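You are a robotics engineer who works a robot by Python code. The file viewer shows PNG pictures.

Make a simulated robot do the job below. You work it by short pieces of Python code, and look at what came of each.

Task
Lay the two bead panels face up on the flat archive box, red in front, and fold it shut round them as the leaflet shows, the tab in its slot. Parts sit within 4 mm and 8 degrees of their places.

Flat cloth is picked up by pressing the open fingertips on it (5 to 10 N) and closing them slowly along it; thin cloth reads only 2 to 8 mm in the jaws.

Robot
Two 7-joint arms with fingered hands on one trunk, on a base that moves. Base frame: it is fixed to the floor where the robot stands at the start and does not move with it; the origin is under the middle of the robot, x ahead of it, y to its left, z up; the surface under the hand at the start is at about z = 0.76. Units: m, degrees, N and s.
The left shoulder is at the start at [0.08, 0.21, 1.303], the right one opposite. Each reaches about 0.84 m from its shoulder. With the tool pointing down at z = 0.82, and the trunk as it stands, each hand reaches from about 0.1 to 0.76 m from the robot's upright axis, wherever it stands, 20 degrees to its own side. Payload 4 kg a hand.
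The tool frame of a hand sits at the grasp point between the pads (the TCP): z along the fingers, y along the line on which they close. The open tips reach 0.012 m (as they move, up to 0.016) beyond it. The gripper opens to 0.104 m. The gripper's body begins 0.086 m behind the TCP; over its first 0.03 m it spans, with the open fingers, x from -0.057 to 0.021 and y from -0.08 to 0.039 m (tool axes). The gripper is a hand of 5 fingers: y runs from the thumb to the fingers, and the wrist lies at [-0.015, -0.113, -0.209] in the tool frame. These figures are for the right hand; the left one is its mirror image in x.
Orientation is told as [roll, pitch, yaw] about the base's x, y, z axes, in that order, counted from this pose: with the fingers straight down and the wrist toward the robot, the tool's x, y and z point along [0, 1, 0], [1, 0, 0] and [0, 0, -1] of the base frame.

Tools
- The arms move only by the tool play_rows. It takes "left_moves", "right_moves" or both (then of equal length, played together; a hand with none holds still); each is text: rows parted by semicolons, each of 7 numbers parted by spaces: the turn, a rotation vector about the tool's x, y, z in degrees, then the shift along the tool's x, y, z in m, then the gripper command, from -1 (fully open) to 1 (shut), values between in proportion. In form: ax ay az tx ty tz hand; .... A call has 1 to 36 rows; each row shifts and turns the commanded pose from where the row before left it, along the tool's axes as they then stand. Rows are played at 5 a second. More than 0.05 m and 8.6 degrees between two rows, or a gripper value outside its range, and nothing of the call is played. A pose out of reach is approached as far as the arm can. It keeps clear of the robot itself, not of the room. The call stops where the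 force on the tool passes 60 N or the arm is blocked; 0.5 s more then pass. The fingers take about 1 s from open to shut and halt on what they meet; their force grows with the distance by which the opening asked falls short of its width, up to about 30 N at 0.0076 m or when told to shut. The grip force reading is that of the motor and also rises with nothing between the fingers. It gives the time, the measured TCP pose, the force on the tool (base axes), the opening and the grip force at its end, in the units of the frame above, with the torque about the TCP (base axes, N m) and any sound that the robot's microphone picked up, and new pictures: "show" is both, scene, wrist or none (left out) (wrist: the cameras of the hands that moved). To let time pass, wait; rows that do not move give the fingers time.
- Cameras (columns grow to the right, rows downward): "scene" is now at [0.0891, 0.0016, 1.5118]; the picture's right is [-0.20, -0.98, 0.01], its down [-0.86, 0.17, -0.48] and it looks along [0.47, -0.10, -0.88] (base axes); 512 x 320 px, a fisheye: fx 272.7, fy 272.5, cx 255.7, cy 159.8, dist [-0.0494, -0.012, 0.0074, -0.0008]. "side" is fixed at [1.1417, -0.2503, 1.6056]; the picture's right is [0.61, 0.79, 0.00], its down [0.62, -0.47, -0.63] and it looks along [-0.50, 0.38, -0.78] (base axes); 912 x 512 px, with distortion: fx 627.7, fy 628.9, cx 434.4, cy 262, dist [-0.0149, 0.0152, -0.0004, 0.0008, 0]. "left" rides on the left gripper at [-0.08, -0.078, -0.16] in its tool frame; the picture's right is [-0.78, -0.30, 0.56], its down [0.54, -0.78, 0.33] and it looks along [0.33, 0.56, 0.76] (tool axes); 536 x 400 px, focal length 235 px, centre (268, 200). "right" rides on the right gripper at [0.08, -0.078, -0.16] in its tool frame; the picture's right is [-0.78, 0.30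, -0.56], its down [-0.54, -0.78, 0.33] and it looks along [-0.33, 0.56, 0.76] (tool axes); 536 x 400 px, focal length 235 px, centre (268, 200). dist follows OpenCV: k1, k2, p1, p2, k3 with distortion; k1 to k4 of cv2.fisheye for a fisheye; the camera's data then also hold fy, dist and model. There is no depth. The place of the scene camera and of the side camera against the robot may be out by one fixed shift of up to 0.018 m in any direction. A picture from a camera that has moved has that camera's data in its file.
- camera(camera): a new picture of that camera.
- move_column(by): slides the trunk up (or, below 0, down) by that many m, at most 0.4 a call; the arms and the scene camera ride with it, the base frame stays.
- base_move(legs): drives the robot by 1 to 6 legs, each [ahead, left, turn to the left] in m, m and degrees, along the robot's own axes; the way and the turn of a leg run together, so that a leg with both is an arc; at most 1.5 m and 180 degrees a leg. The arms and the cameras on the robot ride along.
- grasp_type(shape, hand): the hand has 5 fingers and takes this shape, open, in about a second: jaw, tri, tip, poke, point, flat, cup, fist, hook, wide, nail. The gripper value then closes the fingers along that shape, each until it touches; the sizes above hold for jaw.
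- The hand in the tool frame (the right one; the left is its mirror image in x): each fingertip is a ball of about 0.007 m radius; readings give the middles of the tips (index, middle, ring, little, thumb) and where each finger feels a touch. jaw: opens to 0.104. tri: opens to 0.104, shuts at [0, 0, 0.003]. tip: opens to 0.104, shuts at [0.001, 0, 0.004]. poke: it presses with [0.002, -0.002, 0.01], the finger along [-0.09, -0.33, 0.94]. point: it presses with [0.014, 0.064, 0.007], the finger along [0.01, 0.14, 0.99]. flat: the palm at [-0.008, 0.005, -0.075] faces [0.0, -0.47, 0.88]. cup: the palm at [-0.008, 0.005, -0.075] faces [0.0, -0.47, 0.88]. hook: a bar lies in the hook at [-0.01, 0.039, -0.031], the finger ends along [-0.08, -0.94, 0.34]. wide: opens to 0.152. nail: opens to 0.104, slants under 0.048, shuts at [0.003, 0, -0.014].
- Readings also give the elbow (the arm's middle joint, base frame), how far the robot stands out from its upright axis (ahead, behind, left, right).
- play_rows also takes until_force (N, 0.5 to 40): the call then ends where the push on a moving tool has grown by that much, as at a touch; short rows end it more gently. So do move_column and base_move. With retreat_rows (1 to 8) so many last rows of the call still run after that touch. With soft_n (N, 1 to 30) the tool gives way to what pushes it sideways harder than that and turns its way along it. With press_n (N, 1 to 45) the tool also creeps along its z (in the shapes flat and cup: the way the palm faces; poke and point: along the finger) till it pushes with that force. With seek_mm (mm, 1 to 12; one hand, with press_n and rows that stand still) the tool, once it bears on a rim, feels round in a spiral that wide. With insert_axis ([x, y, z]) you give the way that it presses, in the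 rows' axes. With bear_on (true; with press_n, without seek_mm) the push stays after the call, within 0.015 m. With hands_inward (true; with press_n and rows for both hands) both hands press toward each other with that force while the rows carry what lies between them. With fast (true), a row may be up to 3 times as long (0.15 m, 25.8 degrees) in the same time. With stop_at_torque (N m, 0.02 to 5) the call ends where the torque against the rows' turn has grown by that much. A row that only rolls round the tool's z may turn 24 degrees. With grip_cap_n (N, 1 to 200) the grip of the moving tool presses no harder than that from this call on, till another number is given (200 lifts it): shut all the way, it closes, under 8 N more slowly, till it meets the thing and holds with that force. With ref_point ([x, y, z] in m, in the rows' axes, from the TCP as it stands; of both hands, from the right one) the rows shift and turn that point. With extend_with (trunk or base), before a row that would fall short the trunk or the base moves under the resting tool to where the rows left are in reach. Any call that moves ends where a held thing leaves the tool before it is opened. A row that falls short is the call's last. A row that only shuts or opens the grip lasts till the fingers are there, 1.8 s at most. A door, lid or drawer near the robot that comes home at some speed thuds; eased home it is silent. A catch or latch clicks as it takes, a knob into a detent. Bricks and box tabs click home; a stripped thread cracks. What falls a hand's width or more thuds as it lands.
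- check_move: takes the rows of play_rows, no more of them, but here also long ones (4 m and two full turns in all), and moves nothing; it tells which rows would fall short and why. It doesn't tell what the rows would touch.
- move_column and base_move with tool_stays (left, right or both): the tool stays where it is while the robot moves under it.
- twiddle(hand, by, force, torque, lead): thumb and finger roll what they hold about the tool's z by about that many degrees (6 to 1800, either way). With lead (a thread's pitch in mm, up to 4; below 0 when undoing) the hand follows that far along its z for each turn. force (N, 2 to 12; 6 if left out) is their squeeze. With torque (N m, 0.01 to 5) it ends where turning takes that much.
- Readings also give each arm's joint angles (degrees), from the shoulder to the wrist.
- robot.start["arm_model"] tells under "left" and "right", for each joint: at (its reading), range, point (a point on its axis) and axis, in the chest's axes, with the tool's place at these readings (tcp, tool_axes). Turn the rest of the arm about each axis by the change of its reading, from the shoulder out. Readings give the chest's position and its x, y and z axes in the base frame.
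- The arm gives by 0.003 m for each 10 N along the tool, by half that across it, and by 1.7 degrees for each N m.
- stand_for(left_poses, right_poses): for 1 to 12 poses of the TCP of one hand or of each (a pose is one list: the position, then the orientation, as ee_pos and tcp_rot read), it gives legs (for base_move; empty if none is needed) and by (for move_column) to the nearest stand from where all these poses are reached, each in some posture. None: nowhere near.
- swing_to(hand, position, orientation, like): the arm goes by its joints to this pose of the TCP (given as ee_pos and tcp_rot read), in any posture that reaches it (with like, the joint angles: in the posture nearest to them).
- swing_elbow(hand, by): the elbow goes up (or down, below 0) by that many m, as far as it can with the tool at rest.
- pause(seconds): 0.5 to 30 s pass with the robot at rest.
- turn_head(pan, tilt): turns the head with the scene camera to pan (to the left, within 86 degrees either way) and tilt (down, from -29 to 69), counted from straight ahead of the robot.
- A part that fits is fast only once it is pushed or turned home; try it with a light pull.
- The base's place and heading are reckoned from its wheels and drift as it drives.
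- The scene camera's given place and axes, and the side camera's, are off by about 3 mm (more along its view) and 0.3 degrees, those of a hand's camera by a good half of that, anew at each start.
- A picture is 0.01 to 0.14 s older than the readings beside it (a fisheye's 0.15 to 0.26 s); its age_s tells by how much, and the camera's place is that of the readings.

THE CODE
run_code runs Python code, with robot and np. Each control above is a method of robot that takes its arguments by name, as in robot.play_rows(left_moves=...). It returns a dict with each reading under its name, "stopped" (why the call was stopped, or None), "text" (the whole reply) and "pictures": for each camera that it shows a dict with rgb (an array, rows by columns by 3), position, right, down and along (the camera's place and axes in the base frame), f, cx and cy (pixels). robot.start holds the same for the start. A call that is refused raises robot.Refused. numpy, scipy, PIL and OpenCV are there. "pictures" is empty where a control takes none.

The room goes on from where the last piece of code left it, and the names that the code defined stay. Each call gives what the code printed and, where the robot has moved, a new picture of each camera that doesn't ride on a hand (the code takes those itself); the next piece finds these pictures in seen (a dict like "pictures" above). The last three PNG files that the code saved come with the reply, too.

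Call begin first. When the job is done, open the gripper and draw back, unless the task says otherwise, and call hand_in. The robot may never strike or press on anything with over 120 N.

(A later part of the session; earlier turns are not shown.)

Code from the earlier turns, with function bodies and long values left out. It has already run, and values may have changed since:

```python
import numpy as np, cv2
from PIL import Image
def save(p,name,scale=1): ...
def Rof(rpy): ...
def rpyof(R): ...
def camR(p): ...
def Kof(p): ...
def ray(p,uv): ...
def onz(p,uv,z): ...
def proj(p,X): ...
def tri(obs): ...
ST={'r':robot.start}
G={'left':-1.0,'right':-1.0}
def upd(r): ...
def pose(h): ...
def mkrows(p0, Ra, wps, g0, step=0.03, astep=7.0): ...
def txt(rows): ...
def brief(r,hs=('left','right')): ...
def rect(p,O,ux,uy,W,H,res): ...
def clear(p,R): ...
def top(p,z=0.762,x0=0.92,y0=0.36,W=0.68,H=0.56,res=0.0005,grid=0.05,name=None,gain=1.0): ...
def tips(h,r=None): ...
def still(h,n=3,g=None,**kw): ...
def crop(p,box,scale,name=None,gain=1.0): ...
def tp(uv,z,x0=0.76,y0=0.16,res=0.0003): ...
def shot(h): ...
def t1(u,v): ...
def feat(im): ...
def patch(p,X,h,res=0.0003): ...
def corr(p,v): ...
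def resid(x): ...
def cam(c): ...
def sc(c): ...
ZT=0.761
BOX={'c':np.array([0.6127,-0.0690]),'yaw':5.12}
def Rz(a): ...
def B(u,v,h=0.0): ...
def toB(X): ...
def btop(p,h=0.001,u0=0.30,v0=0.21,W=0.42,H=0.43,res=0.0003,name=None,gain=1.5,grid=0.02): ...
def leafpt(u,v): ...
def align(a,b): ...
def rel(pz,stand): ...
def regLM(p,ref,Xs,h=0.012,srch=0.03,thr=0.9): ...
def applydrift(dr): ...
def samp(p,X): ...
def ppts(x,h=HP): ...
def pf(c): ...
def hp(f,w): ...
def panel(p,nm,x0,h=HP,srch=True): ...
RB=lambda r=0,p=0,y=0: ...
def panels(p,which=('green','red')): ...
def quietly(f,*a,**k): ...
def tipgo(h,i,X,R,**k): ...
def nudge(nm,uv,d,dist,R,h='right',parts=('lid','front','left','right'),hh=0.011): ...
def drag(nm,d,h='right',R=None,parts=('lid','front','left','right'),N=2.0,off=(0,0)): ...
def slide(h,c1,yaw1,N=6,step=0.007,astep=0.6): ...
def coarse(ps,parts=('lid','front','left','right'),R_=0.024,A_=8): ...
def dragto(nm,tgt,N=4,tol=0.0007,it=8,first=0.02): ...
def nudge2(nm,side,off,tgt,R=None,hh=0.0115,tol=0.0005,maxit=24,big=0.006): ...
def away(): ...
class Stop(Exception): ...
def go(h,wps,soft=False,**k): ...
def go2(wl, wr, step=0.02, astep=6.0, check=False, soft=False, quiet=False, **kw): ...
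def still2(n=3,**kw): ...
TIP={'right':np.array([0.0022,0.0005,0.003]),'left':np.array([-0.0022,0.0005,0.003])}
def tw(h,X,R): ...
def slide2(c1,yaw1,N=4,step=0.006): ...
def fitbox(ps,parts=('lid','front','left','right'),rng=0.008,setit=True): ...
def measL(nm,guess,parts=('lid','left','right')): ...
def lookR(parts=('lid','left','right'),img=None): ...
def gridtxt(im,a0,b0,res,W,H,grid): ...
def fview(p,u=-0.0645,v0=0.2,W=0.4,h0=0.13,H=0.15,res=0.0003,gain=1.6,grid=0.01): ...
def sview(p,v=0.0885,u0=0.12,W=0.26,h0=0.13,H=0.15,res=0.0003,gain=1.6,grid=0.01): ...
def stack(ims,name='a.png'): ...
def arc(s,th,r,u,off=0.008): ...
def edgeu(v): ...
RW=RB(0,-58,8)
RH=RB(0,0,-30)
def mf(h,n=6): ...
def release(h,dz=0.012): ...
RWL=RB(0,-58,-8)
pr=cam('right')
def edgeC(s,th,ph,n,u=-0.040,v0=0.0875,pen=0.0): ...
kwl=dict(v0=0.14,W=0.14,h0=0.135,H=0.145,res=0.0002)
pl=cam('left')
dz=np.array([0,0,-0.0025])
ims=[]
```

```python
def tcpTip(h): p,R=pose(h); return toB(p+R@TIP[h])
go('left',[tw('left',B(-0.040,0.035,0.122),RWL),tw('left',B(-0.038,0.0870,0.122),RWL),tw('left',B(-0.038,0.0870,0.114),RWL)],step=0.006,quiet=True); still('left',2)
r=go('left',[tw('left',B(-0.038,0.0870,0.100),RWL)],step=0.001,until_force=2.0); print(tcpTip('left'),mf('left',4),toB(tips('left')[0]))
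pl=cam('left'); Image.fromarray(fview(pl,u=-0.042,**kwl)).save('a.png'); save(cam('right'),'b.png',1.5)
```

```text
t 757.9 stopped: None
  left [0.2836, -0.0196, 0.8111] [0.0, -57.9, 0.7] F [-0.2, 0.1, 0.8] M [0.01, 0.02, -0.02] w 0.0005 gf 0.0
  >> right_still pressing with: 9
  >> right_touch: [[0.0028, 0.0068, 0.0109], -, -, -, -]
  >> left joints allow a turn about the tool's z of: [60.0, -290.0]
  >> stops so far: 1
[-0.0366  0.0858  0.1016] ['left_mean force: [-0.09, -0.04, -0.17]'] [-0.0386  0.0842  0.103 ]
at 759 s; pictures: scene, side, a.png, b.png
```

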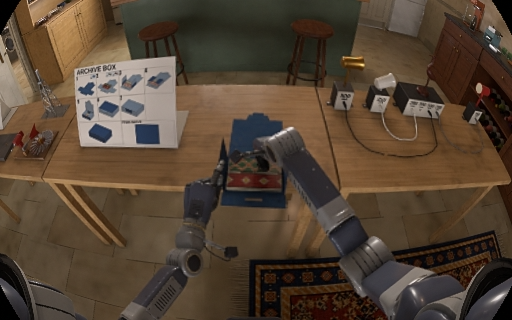

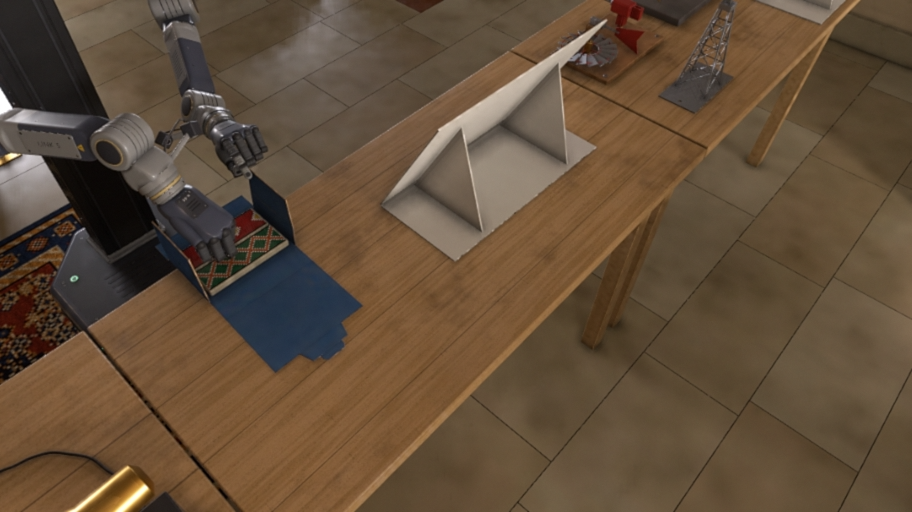

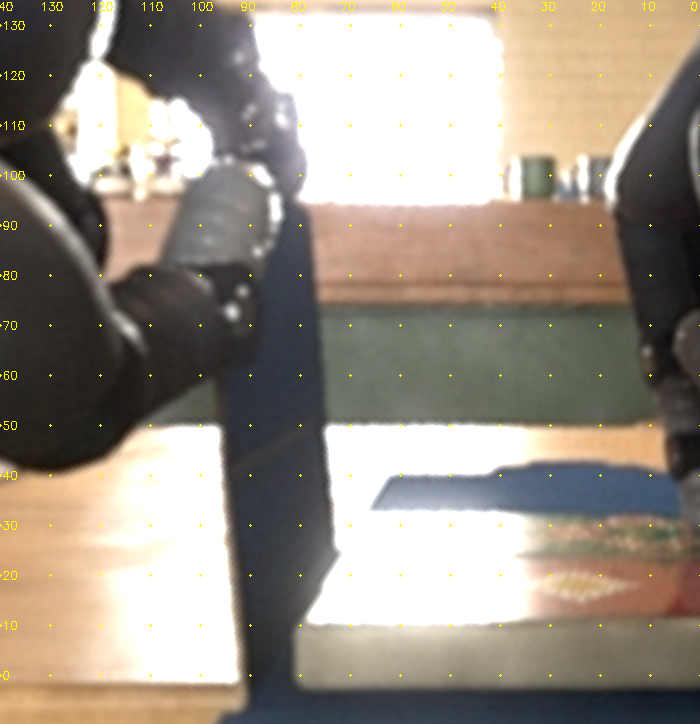

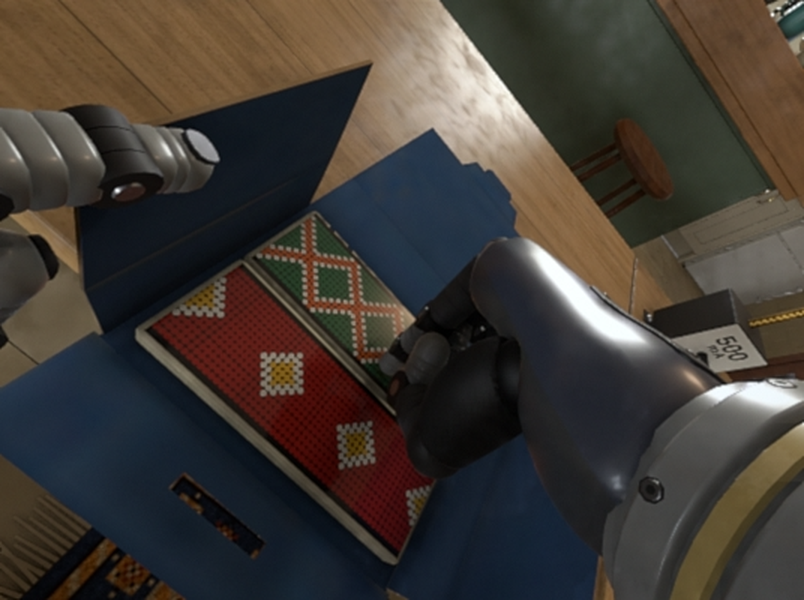

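```python
go('left',[tw('left',B(-0.038,0.080,0.105),RWL),tw('left',B(-0.045,0.080,0.125),RWL),tw('left',B(-0.10,0.14,0.16),RWL)],step=0.005,quiet=True)
go('left',[(B(-0.14,0.19,0.17),RB(0,-25,-25))],step=0.015,astep=4,quiet=True); print(ST['r']['left_joint angles'])
r=upd(robot.grasp_type(shape='flat',hand='left')); r=still('left',3,-1); print(r['left_fingertips'])
FT=np.array(r['left_fingertips'])
def RF(s,tilt,yaw=88): return RB(0,-28+tilt,-s*yaw)
for tilt in (0,25,45):
    R=RF(1,tilt); print(tilt,(FT-FT[1])@R.T@Rz(BOX['yaw']))
TIP['left']=FT[1].copy()
go('left',[tw('left',B(0,0.13,0.16),RF(1,0)),tw('left',B(0,0.07,0.112),RF(1,0)),tw('left',B(0,0.02,0.08),RF(1,30)),tw('left',B(0,0.025,0.022),RF(1,45))],check=True,step=0.04,astep=8)
```

```text
[-39.6, 9.4, 61.9, 120.3, 36.6, -81.2, -44.5]
[[-0.0121, 0.0954, -0.0242], [0.0111, 0.106, -0.0192], [0.0332, 0.0978, -0.0246], [0.0547, 0.075, -0.0352], [-0.0413, 0.0568, -0.0473]]
0 [[-0.0236  0.0109 -0.0006]
 [ 0.      0.      0.    ]
 [ 0.0217  0.0105  0.0009]
 [ 0.0424  0.0364 -0.0004]
 [-0.0543  0.0548  0.0017]]
25 [[-0.0236  0.01    0.0044]
 [ 0.      0.      0.    ]
 [ 0.0218  0.0092  0.005 ]
 [ 0.0425  0.0333  0.0144]
 [-0.0541  0.0487  0.0255]]
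45 [[-0.0235  0.0079  0.0079]
 [ 0.      0.      0.    ]
 [ 0.0219  0.007   0.0076]
 [ 0.0427  0.0265  0.0244]
 [-0.0537  0.037   0.0413]]
left hand would fall short: row 8 (row 8: joint 4 at its end (1 is at the shoulder); short by 0.005 m and 2.0 degrees; another posture of the arm reaches the last pose; with extend_with the robot looks for a place from which the rows are in reach)
left fingertips at the last pose, as now bent (base frame): [[0.338, -0.083, 0.79], [0.363, -0.087, 0.782], [0.383, -0.077, 0.789], [0.402, -0.054, 0.806], [0.305, -0.057, 0.823]]
at 770 s; pictures: scene, side
```

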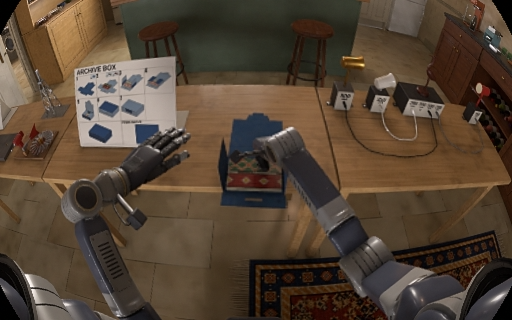

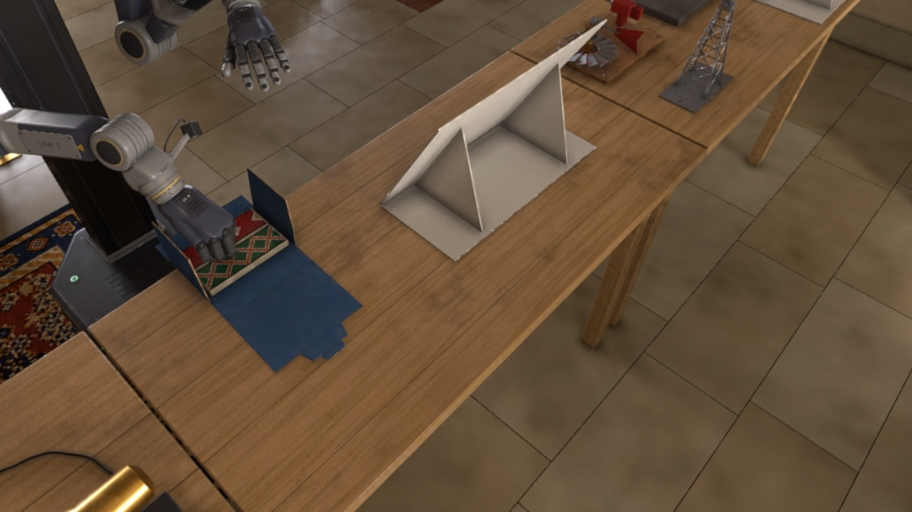

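```python
release('right'); p,R=pose('right'); go('right',[(p+[0,0,0.06],R),(B(-0.05,-0.012,0.17),R)],step=0.012,quiet=True)
r=upd(robot.base_move(legs=[[0.055,0,0]])); brief(r); print(r['robot x, y, heading'])
go('right',[(B(0.03,-0.09,0.16),RB(8,0,5))],quiet=True); still('right',2)
p1=cam('right'); coarse(p1,('lid','front'),R_=0.008,A_=1); fitbox(p1,('lid','front')); panels(p1); print(BOX)
RHR=RB(0,0,15)
go('right',[tw('right',B(0.022,-0.018,0.15),RHR),tw('right',B(0.022,-0.018,0.05),RHR)],step=0.012,quiet=True)
go('right',[tw('right',B(0.022,-0.018,0.025),RHR)],step=0.006,quiet=True)
r=still('right',14,press_n=13,bear_on=True); print(toB(tips('right')[0]),r['right_wrist_force'])
pr=cam('right'); fitbox(pr,('lid','front'),setit=False)
def flatC(s,th,ph,tilt,d=0.011,u=-0.015,pen=0.0,v0=0.0875):
    t,f,n=np.radians([th,th+ph,tilt]); rr=0.007-pen
    v=v0+0.043*np.cos(t)+0.0608*np.cos(f)-d*np.cos(n)-rr*np.sin(n); h=0.0005+0.043*np.sin(t)+0.0608*np.sin(f)-d*np.sin(n)+rr*np.cos(n)
    return tw('left' if s>0 else 'right',B(u,s*v,h),RF(s,tilt,86))
SCH=[(88.5,2,0),(94,8,3),(97,16,10),(97,25,17),(96,35,23),(94,45,29),(92,60,37),(90,75,44),(89,90,49),(88,102,50),(87,110,50)]
pre=[tw('left',B(-0.03,0.15,0.16),RF(1,0,60)),flatC(1,88.5,2,0,pen=-0.02)]
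go('left',pre+[flatC(1,*q) for q in SCH[::2]],check=True,step=0.04,astep=8)
```

```text
t 775.8 stopped: None
  left [0.2573, 0.0679, 0.9311] [0.2, -25.2, -17.5] F [-0.7, -0.4, 0.5] M [-0.01, -0.02, 0.01] w 0.0002 gf 0.0
  right [0.3723, -0.1225, 0.9304] [-0.2, -0.1, 24.0] F [0.0, 0.3, 1.2] M [0.01, 0.0, -0.01] w 0.0 gf 0.0
  >> stops so far: 1
[-0.1707, -0.2167, 10.1]
coarse (np.int64(39), np.float64(0.002), np.float64(-0.002), np.float64(0.0))
box fit n 105 nu 30 du,dv mm [-1.7 -0.6] dyaw 0.28 res 0.19
green [29.7  0.8  0.3] 0.95
red [-28.    0.9   0.5] 0.98
{'c': array([ 0.3664, -0.1146]), 'yaw': np.float64(7.949970232194661)}
[ 0.0191 -0.0187  0.021 ] [-1.3, 1.1, 15.7]
box fit n 42 nu 5 du,dv mm [1.3 2.2] dyaw -0.31 res 0.04
every row is in reach
left fingertips at the last pose, as now bent (base frame): [[0.326, -0.094, 0.789], [0.35, -0.096, 0.78], [0.37, -0.086, 0.788], [0.388, -0.067, 0.808], [0.292, -0.073, 0.825]]
at 785 s; pictures: scene, side
```

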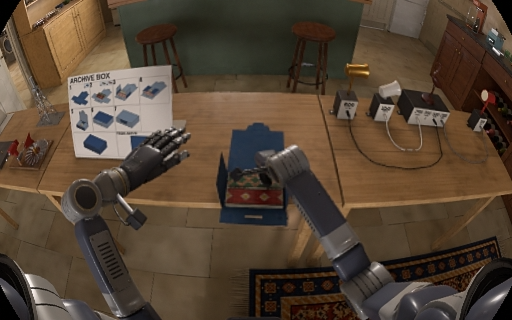

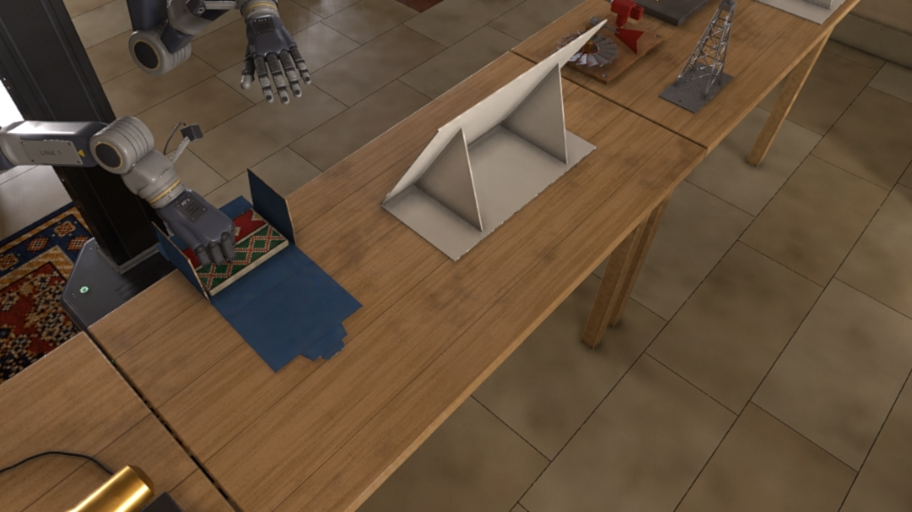

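```python
go('left',pre,step=0.012,astep=4,quiet=True); go('left',[flatC(1,88.5,2,0,pen=-0.006)],step=0.004,quiet=True); still('left',2)
r=go('left',[flatC(1,88.5,2,0,pen=0.008)],step=0.001,until_force=2.5); print(tcpTip('left'),toB(flatC(1,88.5,2,0)[0]+RF(1,0,86)@TIP['left']),mf('left',4))
save(cam('right'),'b.png',1.5); save(cam('left'),'a.png',1.5)
```

```text
t 794.2 stopped: stopped in row 13 (left hand): the force on the tool changed by as much as was asked; the commanded pose now lies on the row's line, as far along as the tool got
  left [0.3125, 0.0405, 0.7999] [0.2, -28.0, -78.4] F [-0.7, -0.8, 1.4] M [-0.05, -0.03, 0.03] w 0.0002 gf 0.0
  >> left_touch: [[-0.012, 0.0834, -0.0299], -, -, -, -]
  >> right_still pressing with: 13
  >> right_touch: [[0.0044, 0.0042, 0.0109], -, -, -, -]
  >> left joints allow a turn about the tool's z of: [60.0, -280.0]
  >> stops so far: 1
  >> stopped in row 13 (left hand): the force on the tool changed by as much as was asked; the commanded pose now lies on the row's line, as far along as the tool got
[-0.0156  0.0774  0.1057] [-0.015   0.0771  0.1113] ['left_mean force: [0.0, 0.12, 0.74]']
at 795 s; pictures: scene, side, b.png, a.png
```

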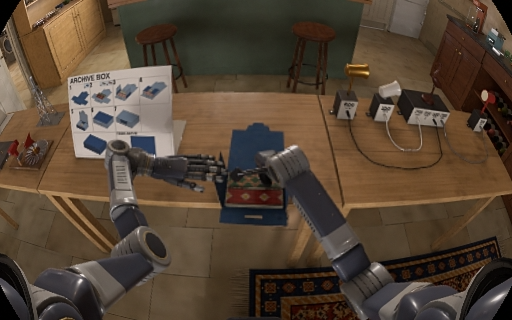

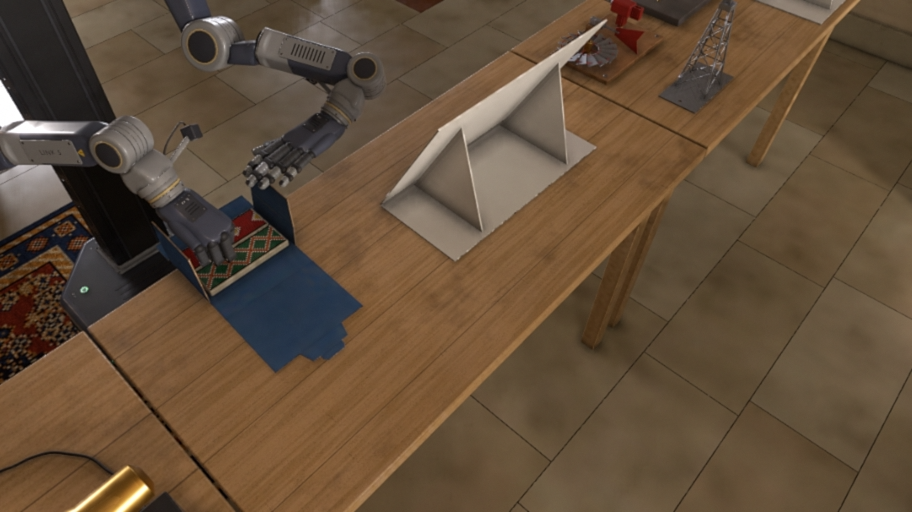

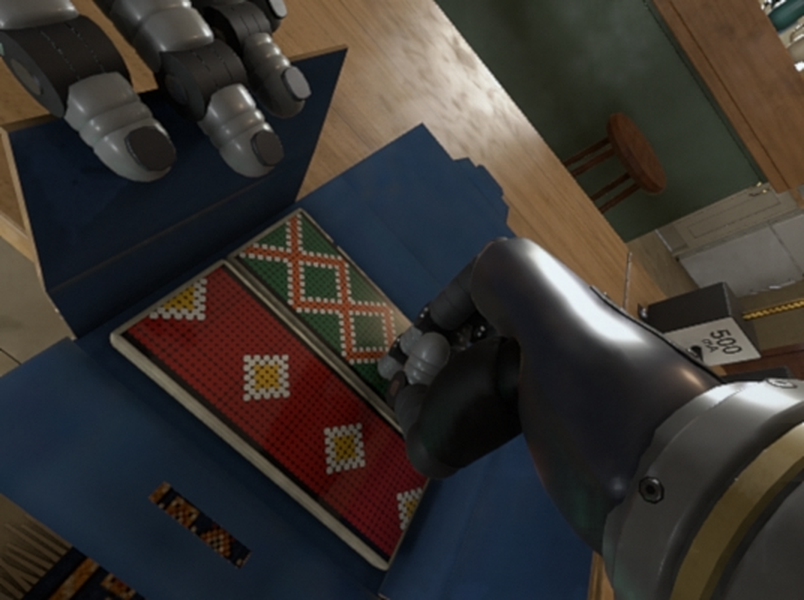

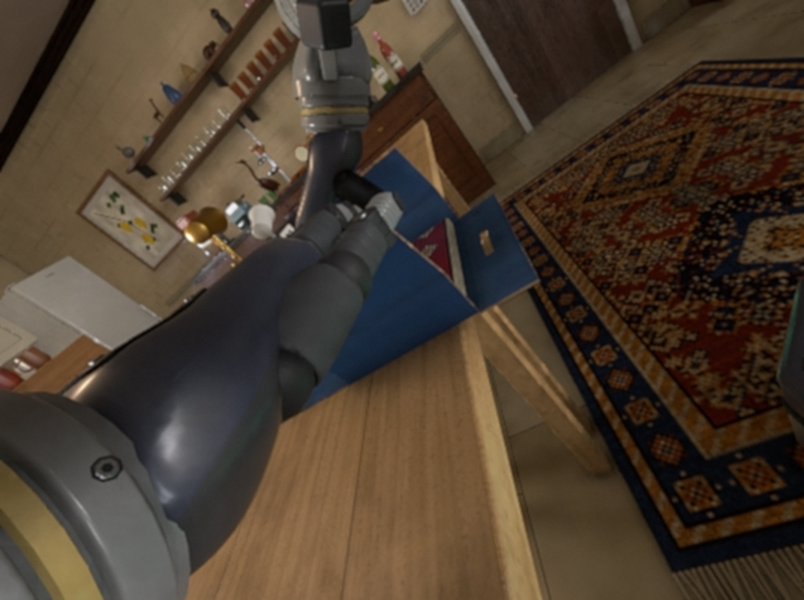

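```python
def onu(p,uv,u):
    o,d=ray(p,uv); ob=toB(o); db=d@Rz(BOX['yaw']); return ob+db*(u-ob[0])/db[0]
def onh(p,uv,h): return toB(onz(p,uv,ZT+h))
pr=cam('right')
print('crease',onh(pr,(77/1.5,338/1.5),0.001),'walltop',onh(pr,(50/1.5,290/1.5),0.0435),'tips',onh(pr,(5/1.5,128/1.5),0.104),onh(pr,(347/1.5,45/1.5),0.104))
print(toB(tips('left')))
```

```text
crease [-0.0614  0.0901  0.001 ] walltop [-0.0605  0.0945  0.0435] tips [-0.053   0.1008  0.104 ] [0.0602 0.1003 0.104 ]
[[-0.0391  0.0877  0.1066]
 [-0.0156  0.0776  0.106 ]
 [ 0.0059  0.0873  0.1071]
 [ 0.0264  0.1146  0.1082]
 [-0.0715  0.1307  0.1075]]
at 795 s; pictures: none, as the robot has not moved
```

```python
fc=lambda s,th,ph,t,pen=0.0075,d=0.023: flatC(s,th,ph,t,d=d,pen=pen,v0=0.089)
print(toB(fc(1,84,0,0)[0]+RF(1,0,86)@TIP['left']))
ims=[]
for seq in ([(84,0,0),(89,3,0),(95,8,2),(98,16,8)],[(98,25,15),(96,35,22)]):
    go('left',[fc(1,*q) for q in seq],step=0.0025,astep=1.5,quiet=True); print(mf('left',4),tcpTip('left'),[l for l in ST['r']['text'].split('\n') if 'left_touch' in l])
    ims.append(crop(cam('right'),(0,0,330,330),2,gain=1.6))
Image.fromarray(np.hstack(ims)).save('a.png'); crop(cam('scene'),(200,130,310,240),7,'b.png',1.6)
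```

```text
[-0.015   0.0769  0.1032]
['left_mean force: [0.21, -0.98, 4.42]'] [-0.015   0.0341  0.0956] ['left_touch: [[-0.0111, 0.0812, -0.0335], -, [0.0338, 0.0857, -0.0305], -, -]']
['left_mean force: [0.6, -2.61, 6.15]'] [-0.0139  0.0212  0.0841] ['left_touch: [[-0.0119, 0.0812, -0.0317], -, [0.0333, 0.0828, -0.0327], -, -]']
at 805 s; pictures: scene, side, a.png, b.png
```

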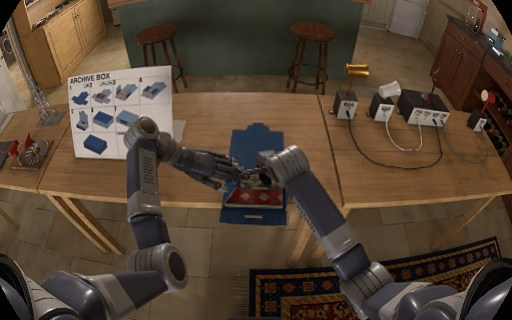

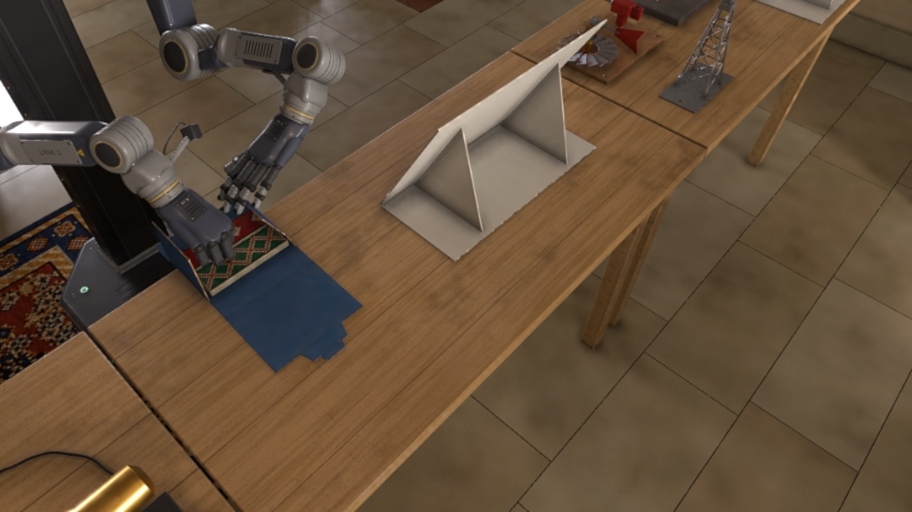

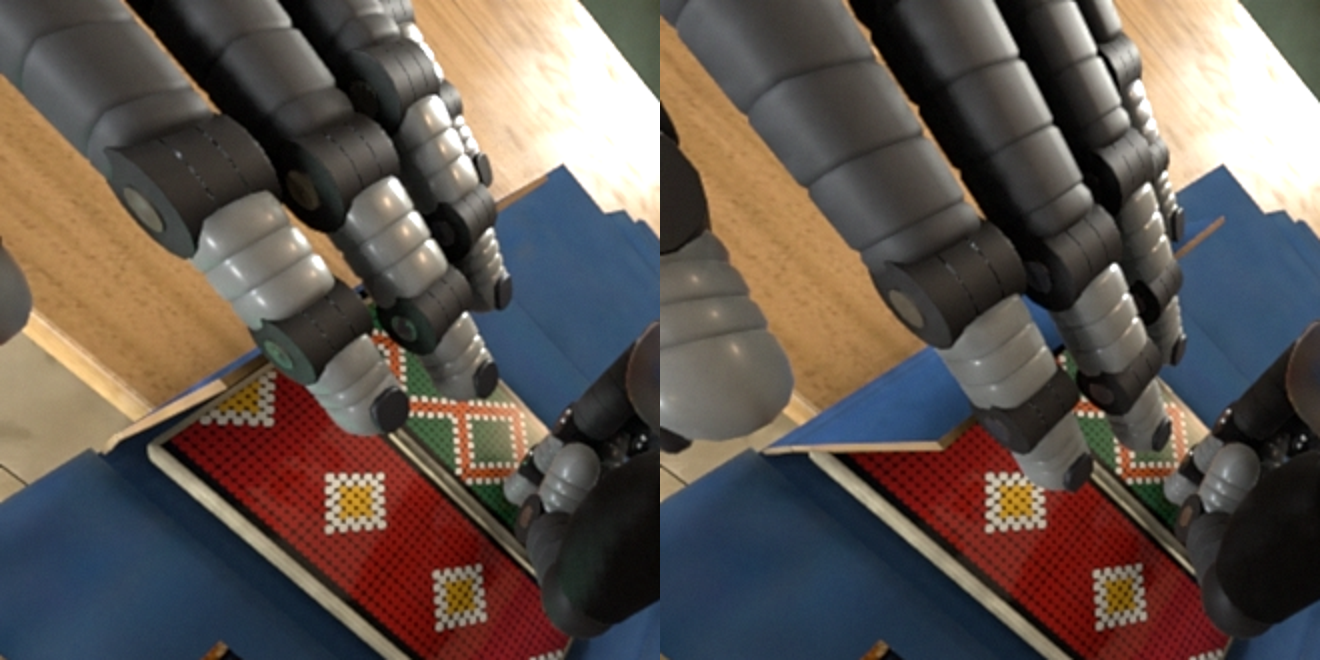

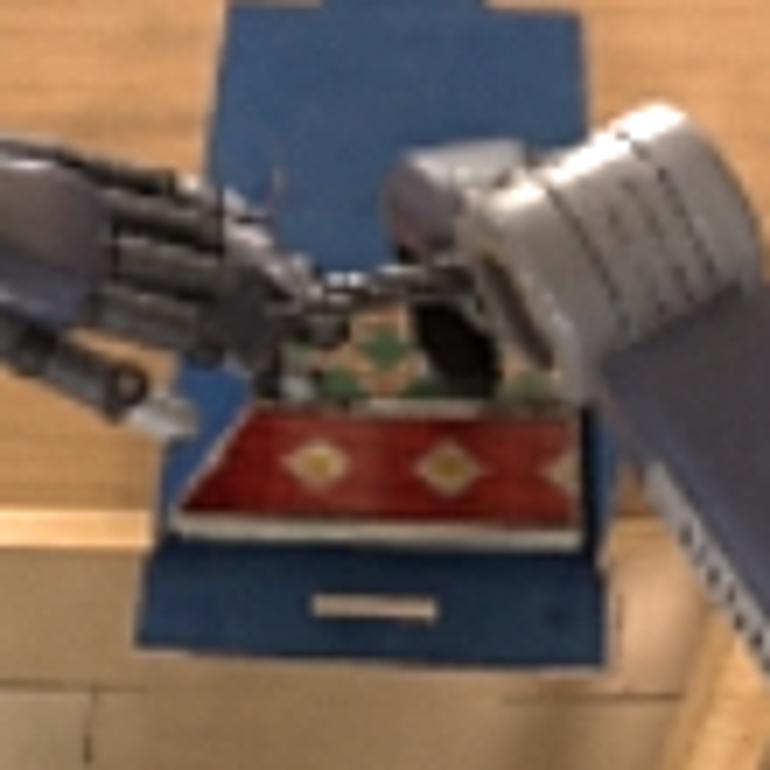

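```python
ims=[]
for seq in ([(93,45,29),(91,60,37)],[(90,75,42),(89,94,44)]):
    go('left',[fc(1,*q,pen=0.0065) for q in seq],step=0.003,astep=1.5,quiet=True); print(mf('left',4),tcpTip('left'),[l for l in ST['r']['text'].split('\n') if 'left_touch' in l])
    ims.append(crop(cam('right'),(0,0,330,330),2,gain=1.6))
Image.fromarray(np.hstack(ims)).save('a.png'); crop(cam('scene'),(200,130,310,240),7,'b.png',1.6)
```

```text
['left_mean force: [0.61, -1.08, 1.94]'] [-0.0154  0.0195  0.0562] ['left_touch: [-, -, [0.0329, 0.0806, -0.033], -, -]']
['left_mean force: [0.18, -0.99, 0.72]'] [-0.015   0.0123  0.0215] ['left_touch: [-, -, [0.0325, 0.0823, -0.0319], [0.0551, 0.0761, -0.0304], -]']
at 813 s; pictures: scene, side, a.png, b.png
```

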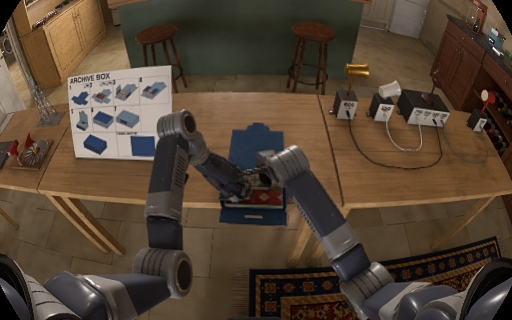

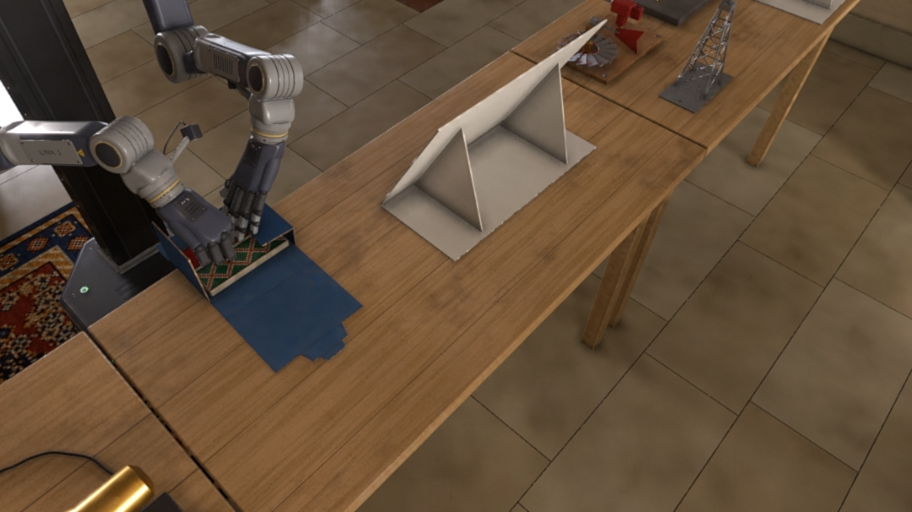

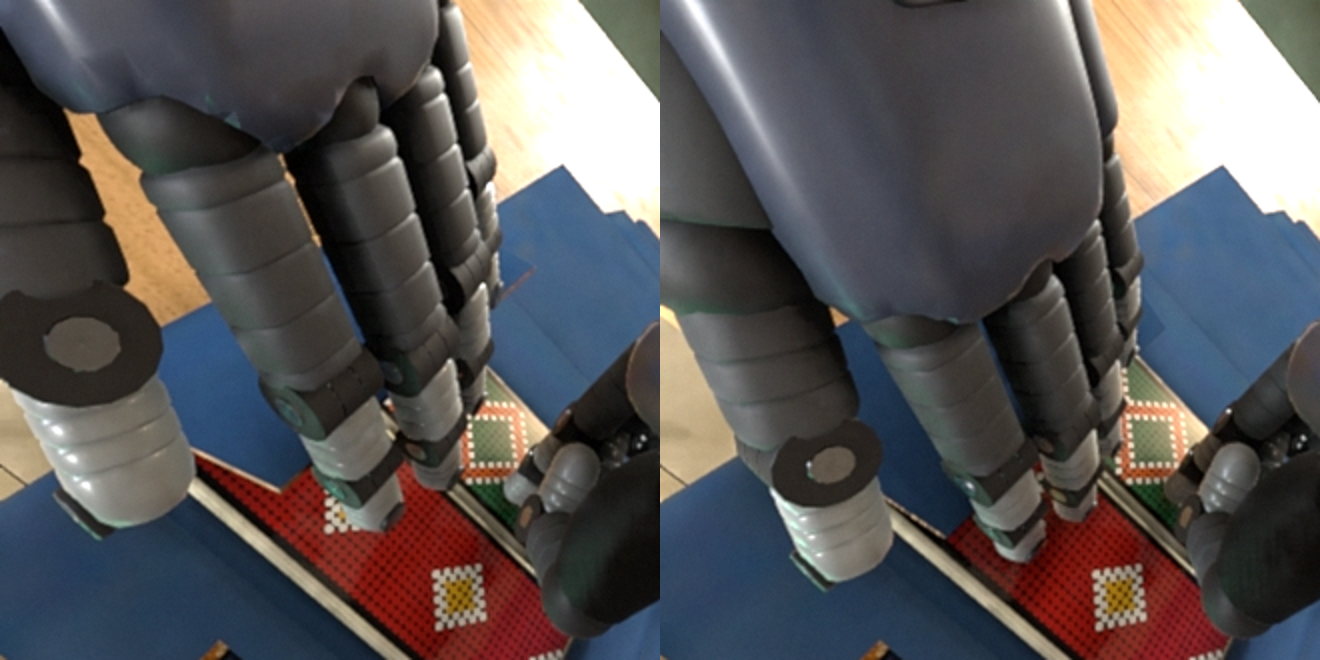

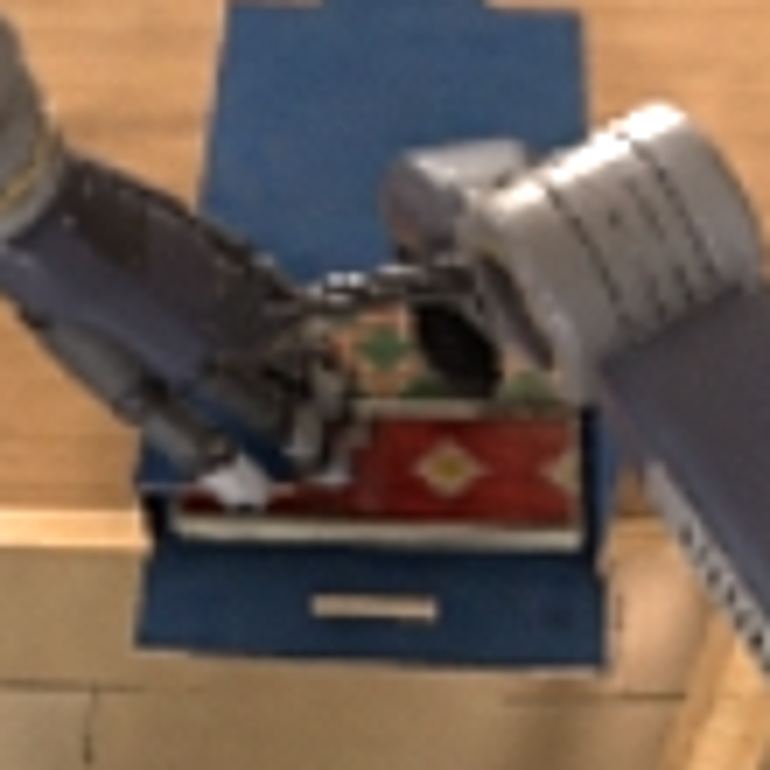

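```python
go('left',[fc(1,*q,pen=0.0065) for q in [(89,80,43),(88,65,40)]]+[fc(1,88,55,38,pen=-0.004),fc(1,88,50,38,pen=-0.03)],step=0.004,astep=2,quiet=True)
go('left',[tw('left',B(-0.03,0.12,0.15),RF(1,25,80))],step=0.012,astep=4,quiet=True)
FVL=(B(-0.165,0.10,0.0),RB(0,-55,-3))
go('left',[(B(-0.17,0.17,0.10),RB(0,-20,-35)),FVL],step=0.02,astep=5,quiet=True); still('left',2)
kwl=dict(v0=0.12,W=0.24,h0=0.11,H=0.125,res=0.0002)
pl=cam('left'); Image.fromarray(fview(pl,u=-0.062,**kwl)).save('a.png'); print(toB(pl['position']))
pr=cam('right'); fitbox(pr,('lid','front'),setit=False); panels(pr)
```

```text
[-0.3443  0.0276  0.0278]
box fit n 31 nu 6 du,dv mm [2.2 2.3] dyaw -0.31 res 0.06
green [32.9  1.8  0.4] 0.61
red [-26.    1.8   0.5] 0.85
at 827 s; pictures: scene, side, a.png
```

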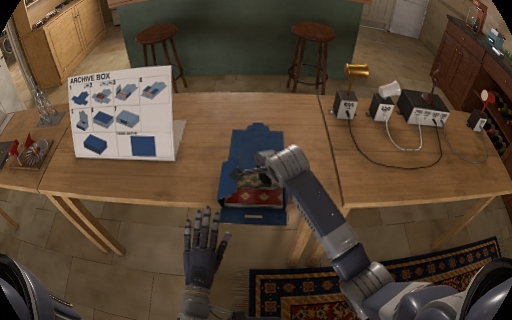

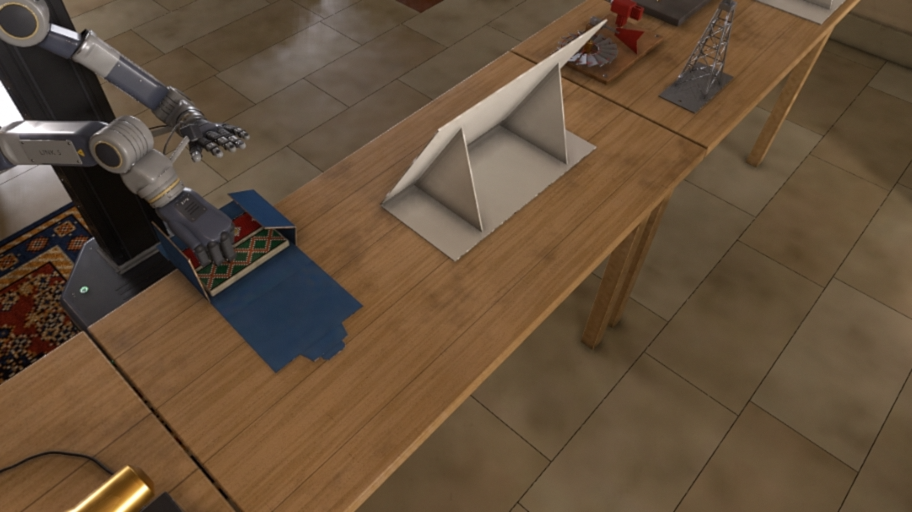

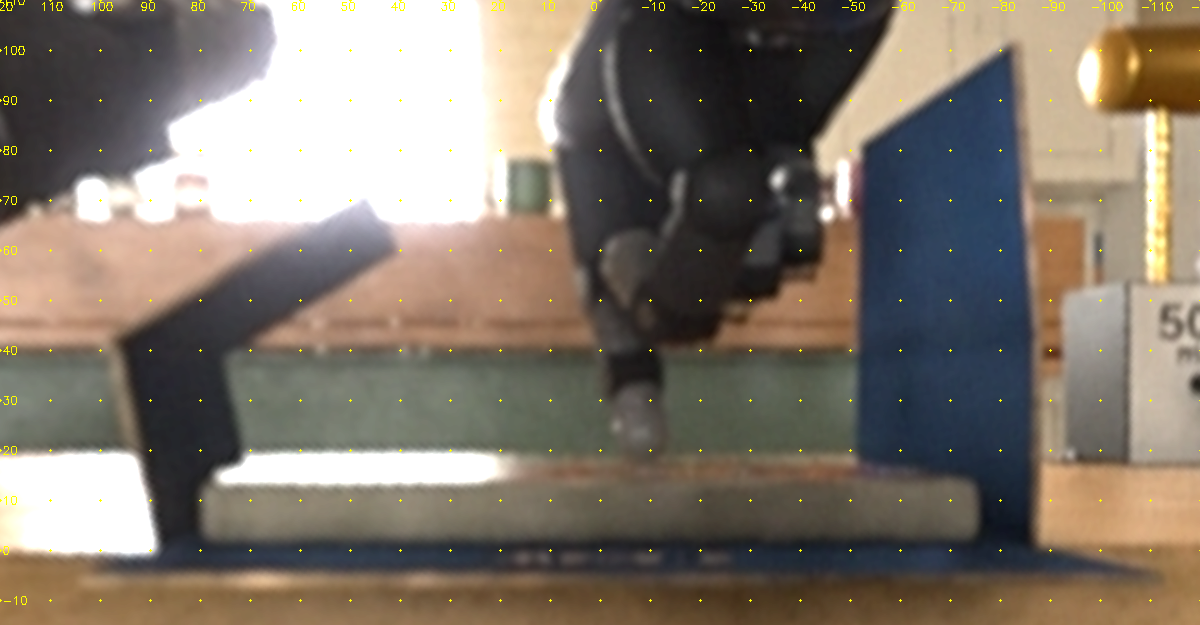

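```python
print(BOX, TIP, G)
print(SCH)
print(pose('left'),pose('right'))
```

```text
{'c': array([ 0.3664, -0.1146]), 'yaw': np.float64(7.949970232194661)} {'right': array([0.0022, 0.0005, 0.003 ]), 'left': array([ 0.0111,  0.106 , -0.0192])} {'left': -1, 'right': -1}
[(88.5, 2, 0), (94, 8, 3), (97, 16, 10), (97, 25, 17), (96, 35, 23), (94, 45, 29), (92, 60, 37), (90, 75, 44), (89, 90, 49), (88, 102, 50), (87, 110, 50)]
(array([ 0.1871, -0.0391,  0.76  ]), array([[-0.0835,  0.5726,  0.8155],
       [ 0.9965,  0.0521,  0.0655],
       [-0.005 ,  0.8181, -0.575 ]])) (array([ 0.389 , -0.1326,  0.7866]), array([[-0.3923,  0.9197,  0.0161],
       [ 0.9198,  0.3923,  0.0068],
       [ 0.    ,  0.0175, -0.9998]]))
at 827 s; pictures: none, as the robot has not moved
```

```python
import dis
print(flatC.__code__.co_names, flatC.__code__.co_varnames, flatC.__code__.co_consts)
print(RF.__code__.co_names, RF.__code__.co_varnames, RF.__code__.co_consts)
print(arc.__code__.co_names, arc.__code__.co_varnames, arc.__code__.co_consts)
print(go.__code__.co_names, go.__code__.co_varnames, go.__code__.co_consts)
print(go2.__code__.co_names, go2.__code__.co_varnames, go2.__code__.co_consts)
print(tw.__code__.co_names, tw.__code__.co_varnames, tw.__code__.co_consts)
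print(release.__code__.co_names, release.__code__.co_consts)
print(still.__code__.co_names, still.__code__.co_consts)
print(fc(1,90,0,0)); print(fc(1,90,90,44)); print(arc(1,90,0.03,0))
print(RF(1,0,86), RF(1,44,86))
print(RW,RWL,RH,RHR,FVL)
pl=cam('left'); pr=cam('right'); ps=cam('side'); pc=cam('scene')
save(pl,'l.png',2); save(pr,'r.png',2); save(ps,'s.png',1)
```

```text
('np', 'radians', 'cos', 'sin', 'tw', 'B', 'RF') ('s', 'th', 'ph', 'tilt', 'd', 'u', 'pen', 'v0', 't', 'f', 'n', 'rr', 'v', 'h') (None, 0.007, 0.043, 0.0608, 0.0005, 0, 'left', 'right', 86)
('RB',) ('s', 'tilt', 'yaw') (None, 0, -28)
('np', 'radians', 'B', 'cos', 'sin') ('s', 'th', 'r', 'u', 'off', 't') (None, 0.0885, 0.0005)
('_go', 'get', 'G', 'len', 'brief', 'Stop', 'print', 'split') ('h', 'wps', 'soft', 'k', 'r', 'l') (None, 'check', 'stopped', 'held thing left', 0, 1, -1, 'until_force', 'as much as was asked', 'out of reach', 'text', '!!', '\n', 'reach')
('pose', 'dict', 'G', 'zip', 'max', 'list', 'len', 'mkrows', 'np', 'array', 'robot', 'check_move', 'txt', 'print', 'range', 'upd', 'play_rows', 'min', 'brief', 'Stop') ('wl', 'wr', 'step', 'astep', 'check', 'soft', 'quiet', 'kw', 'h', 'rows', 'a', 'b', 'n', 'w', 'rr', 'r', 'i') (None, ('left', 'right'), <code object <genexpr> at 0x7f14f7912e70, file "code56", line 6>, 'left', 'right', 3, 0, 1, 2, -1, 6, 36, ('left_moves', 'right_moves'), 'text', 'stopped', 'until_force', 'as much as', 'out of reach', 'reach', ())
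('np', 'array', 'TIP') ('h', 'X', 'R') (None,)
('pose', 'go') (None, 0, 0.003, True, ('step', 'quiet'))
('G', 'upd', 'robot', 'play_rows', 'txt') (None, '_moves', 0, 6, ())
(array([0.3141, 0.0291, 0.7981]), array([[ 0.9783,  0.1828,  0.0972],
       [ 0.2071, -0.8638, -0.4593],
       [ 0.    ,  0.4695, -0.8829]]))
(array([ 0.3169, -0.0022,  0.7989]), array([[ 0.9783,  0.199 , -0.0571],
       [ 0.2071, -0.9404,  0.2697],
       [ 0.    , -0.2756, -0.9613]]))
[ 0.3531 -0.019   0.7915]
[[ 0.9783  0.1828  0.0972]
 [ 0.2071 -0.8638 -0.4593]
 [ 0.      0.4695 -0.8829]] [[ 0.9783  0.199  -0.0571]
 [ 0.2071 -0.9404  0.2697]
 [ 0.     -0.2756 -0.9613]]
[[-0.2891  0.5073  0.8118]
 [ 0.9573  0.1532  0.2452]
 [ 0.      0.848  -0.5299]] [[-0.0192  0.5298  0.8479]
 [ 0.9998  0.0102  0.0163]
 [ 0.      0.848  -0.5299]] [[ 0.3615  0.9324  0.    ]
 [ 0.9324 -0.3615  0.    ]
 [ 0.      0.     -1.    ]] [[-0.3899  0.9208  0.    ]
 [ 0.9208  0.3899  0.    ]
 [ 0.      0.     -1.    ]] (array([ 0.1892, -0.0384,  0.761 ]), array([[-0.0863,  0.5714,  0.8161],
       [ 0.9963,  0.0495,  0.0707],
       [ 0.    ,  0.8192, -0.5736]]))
at 827 s; pictures: l.png, r.png, s.png
```

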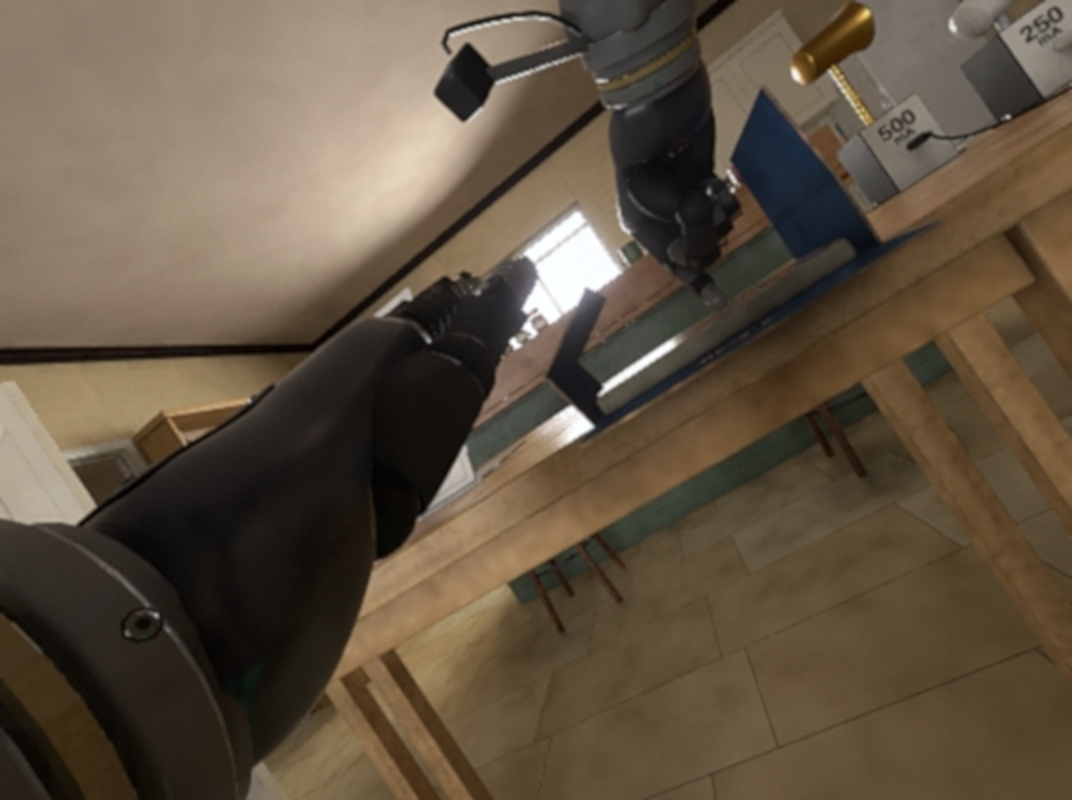

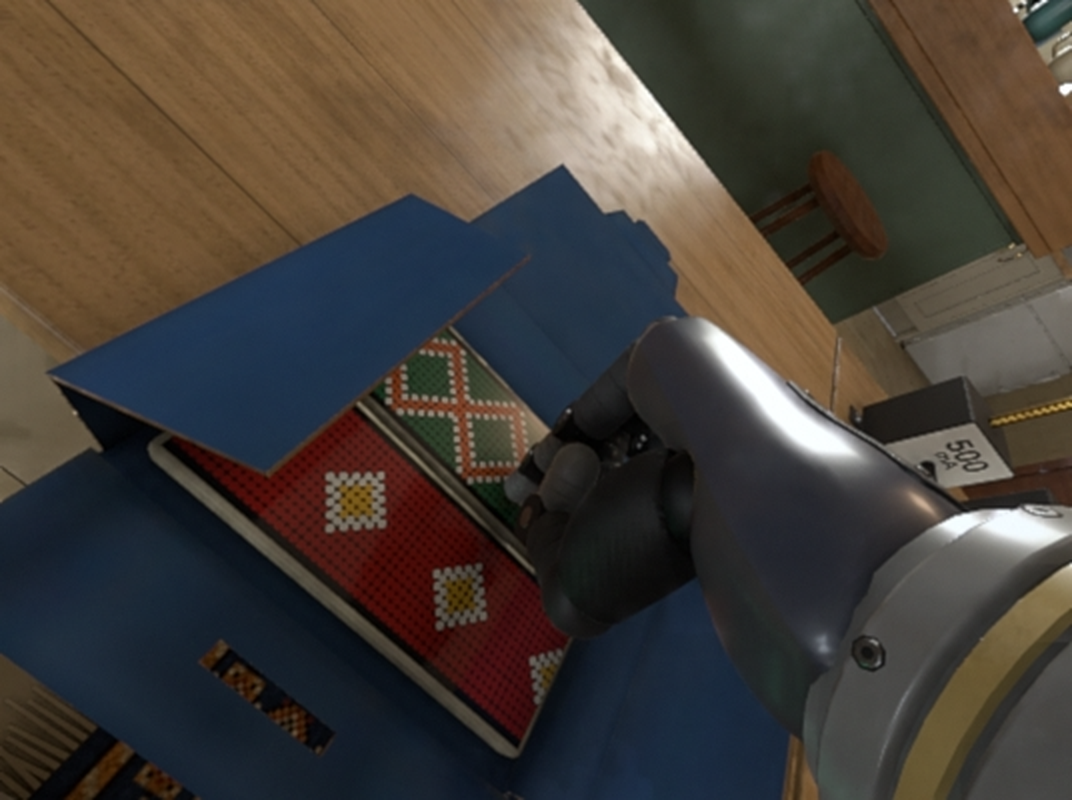

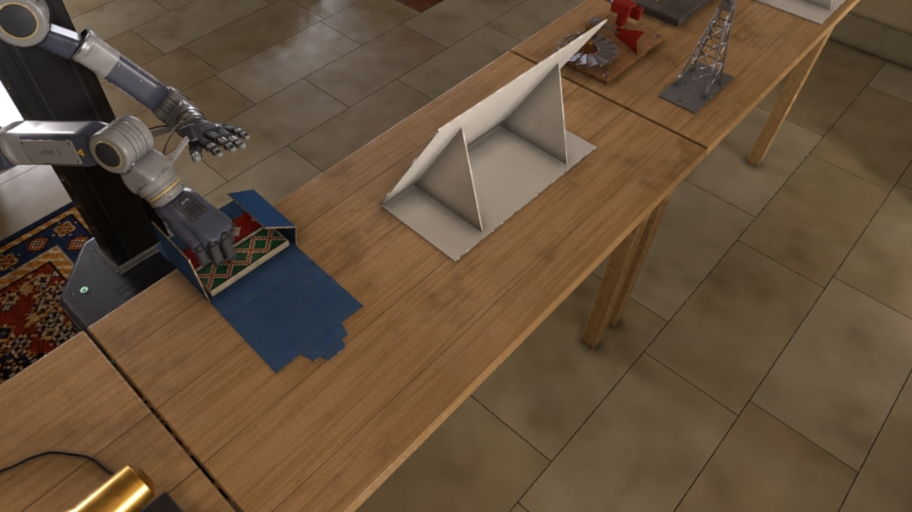

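```python
def faceC(s,th,ph,d=0.050,rel=28,u=-0.012,pen=0.0,v0=0.0885,tilt=None):
    t=np.radians(th); f=np.radians(th+ph)
    if tilt is None: tilt=th+ph-180+rel
    rr=0.0077-pen
    v=v0+0.043*np.cos(t)+d*np.cos(f)+rr*np.sin(f)
    h=0.0005+0.043*np.sin(t)+d*np.sin(f)-rr*np.cos(f)
    return tw('left' if s>0 else 'right',B(u,s*v,h),RF(s,tilt,86))
print(tips('left')); print(tips('right'))
print(toB(pose('right')[0]))
w0=faceC(1,80,70,pen=-0.03)
print(toB(w0[0]), toB(w0[0]+w0[1]@TIP['left']))
wps=[(B(-0.17,0.17,0.08),RB(0,-45,-30)),(B(-0.10,0.19,0.11),RB(0,-33,-65)),w0]
r=go('left',wps,check=True)
```

```text
[[ 0.2223 -0.0482  0.8528]
 [ 0.2302 -0.0238  0.8589]
 [ 0.2228 -0.0043  0.8489]
 [ 0.1963  0.017   0.8415]
 [ 0.1845 -0.0804  0.8339]]
[[ 0.3893 -0.1313  0.7834]
 [ 0.3883 -0.1428  0.8341]
 [ 0.3912 -0.1592  0.8407]
 [ 0.3937 -0.1702  0.849 ]
 [ 0.383  -0.1288  0.8278]]
[ 0.0199 -0.0209  0.0256]
[-0.0288  0.1527  0.0309] [-0.012   0.0715  0.1005]
every row is in reach
left fingertips at the last pose, as now bent (base frame): [[0.32, -0.039, 0.861], [0.345, -0.045, 0.862], [0.364, -0.031, 0.856], [0.381, -0.002, 0.86], [0.283, -0.001, 0.861]]
at 827 s; pictures: scene, side
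```

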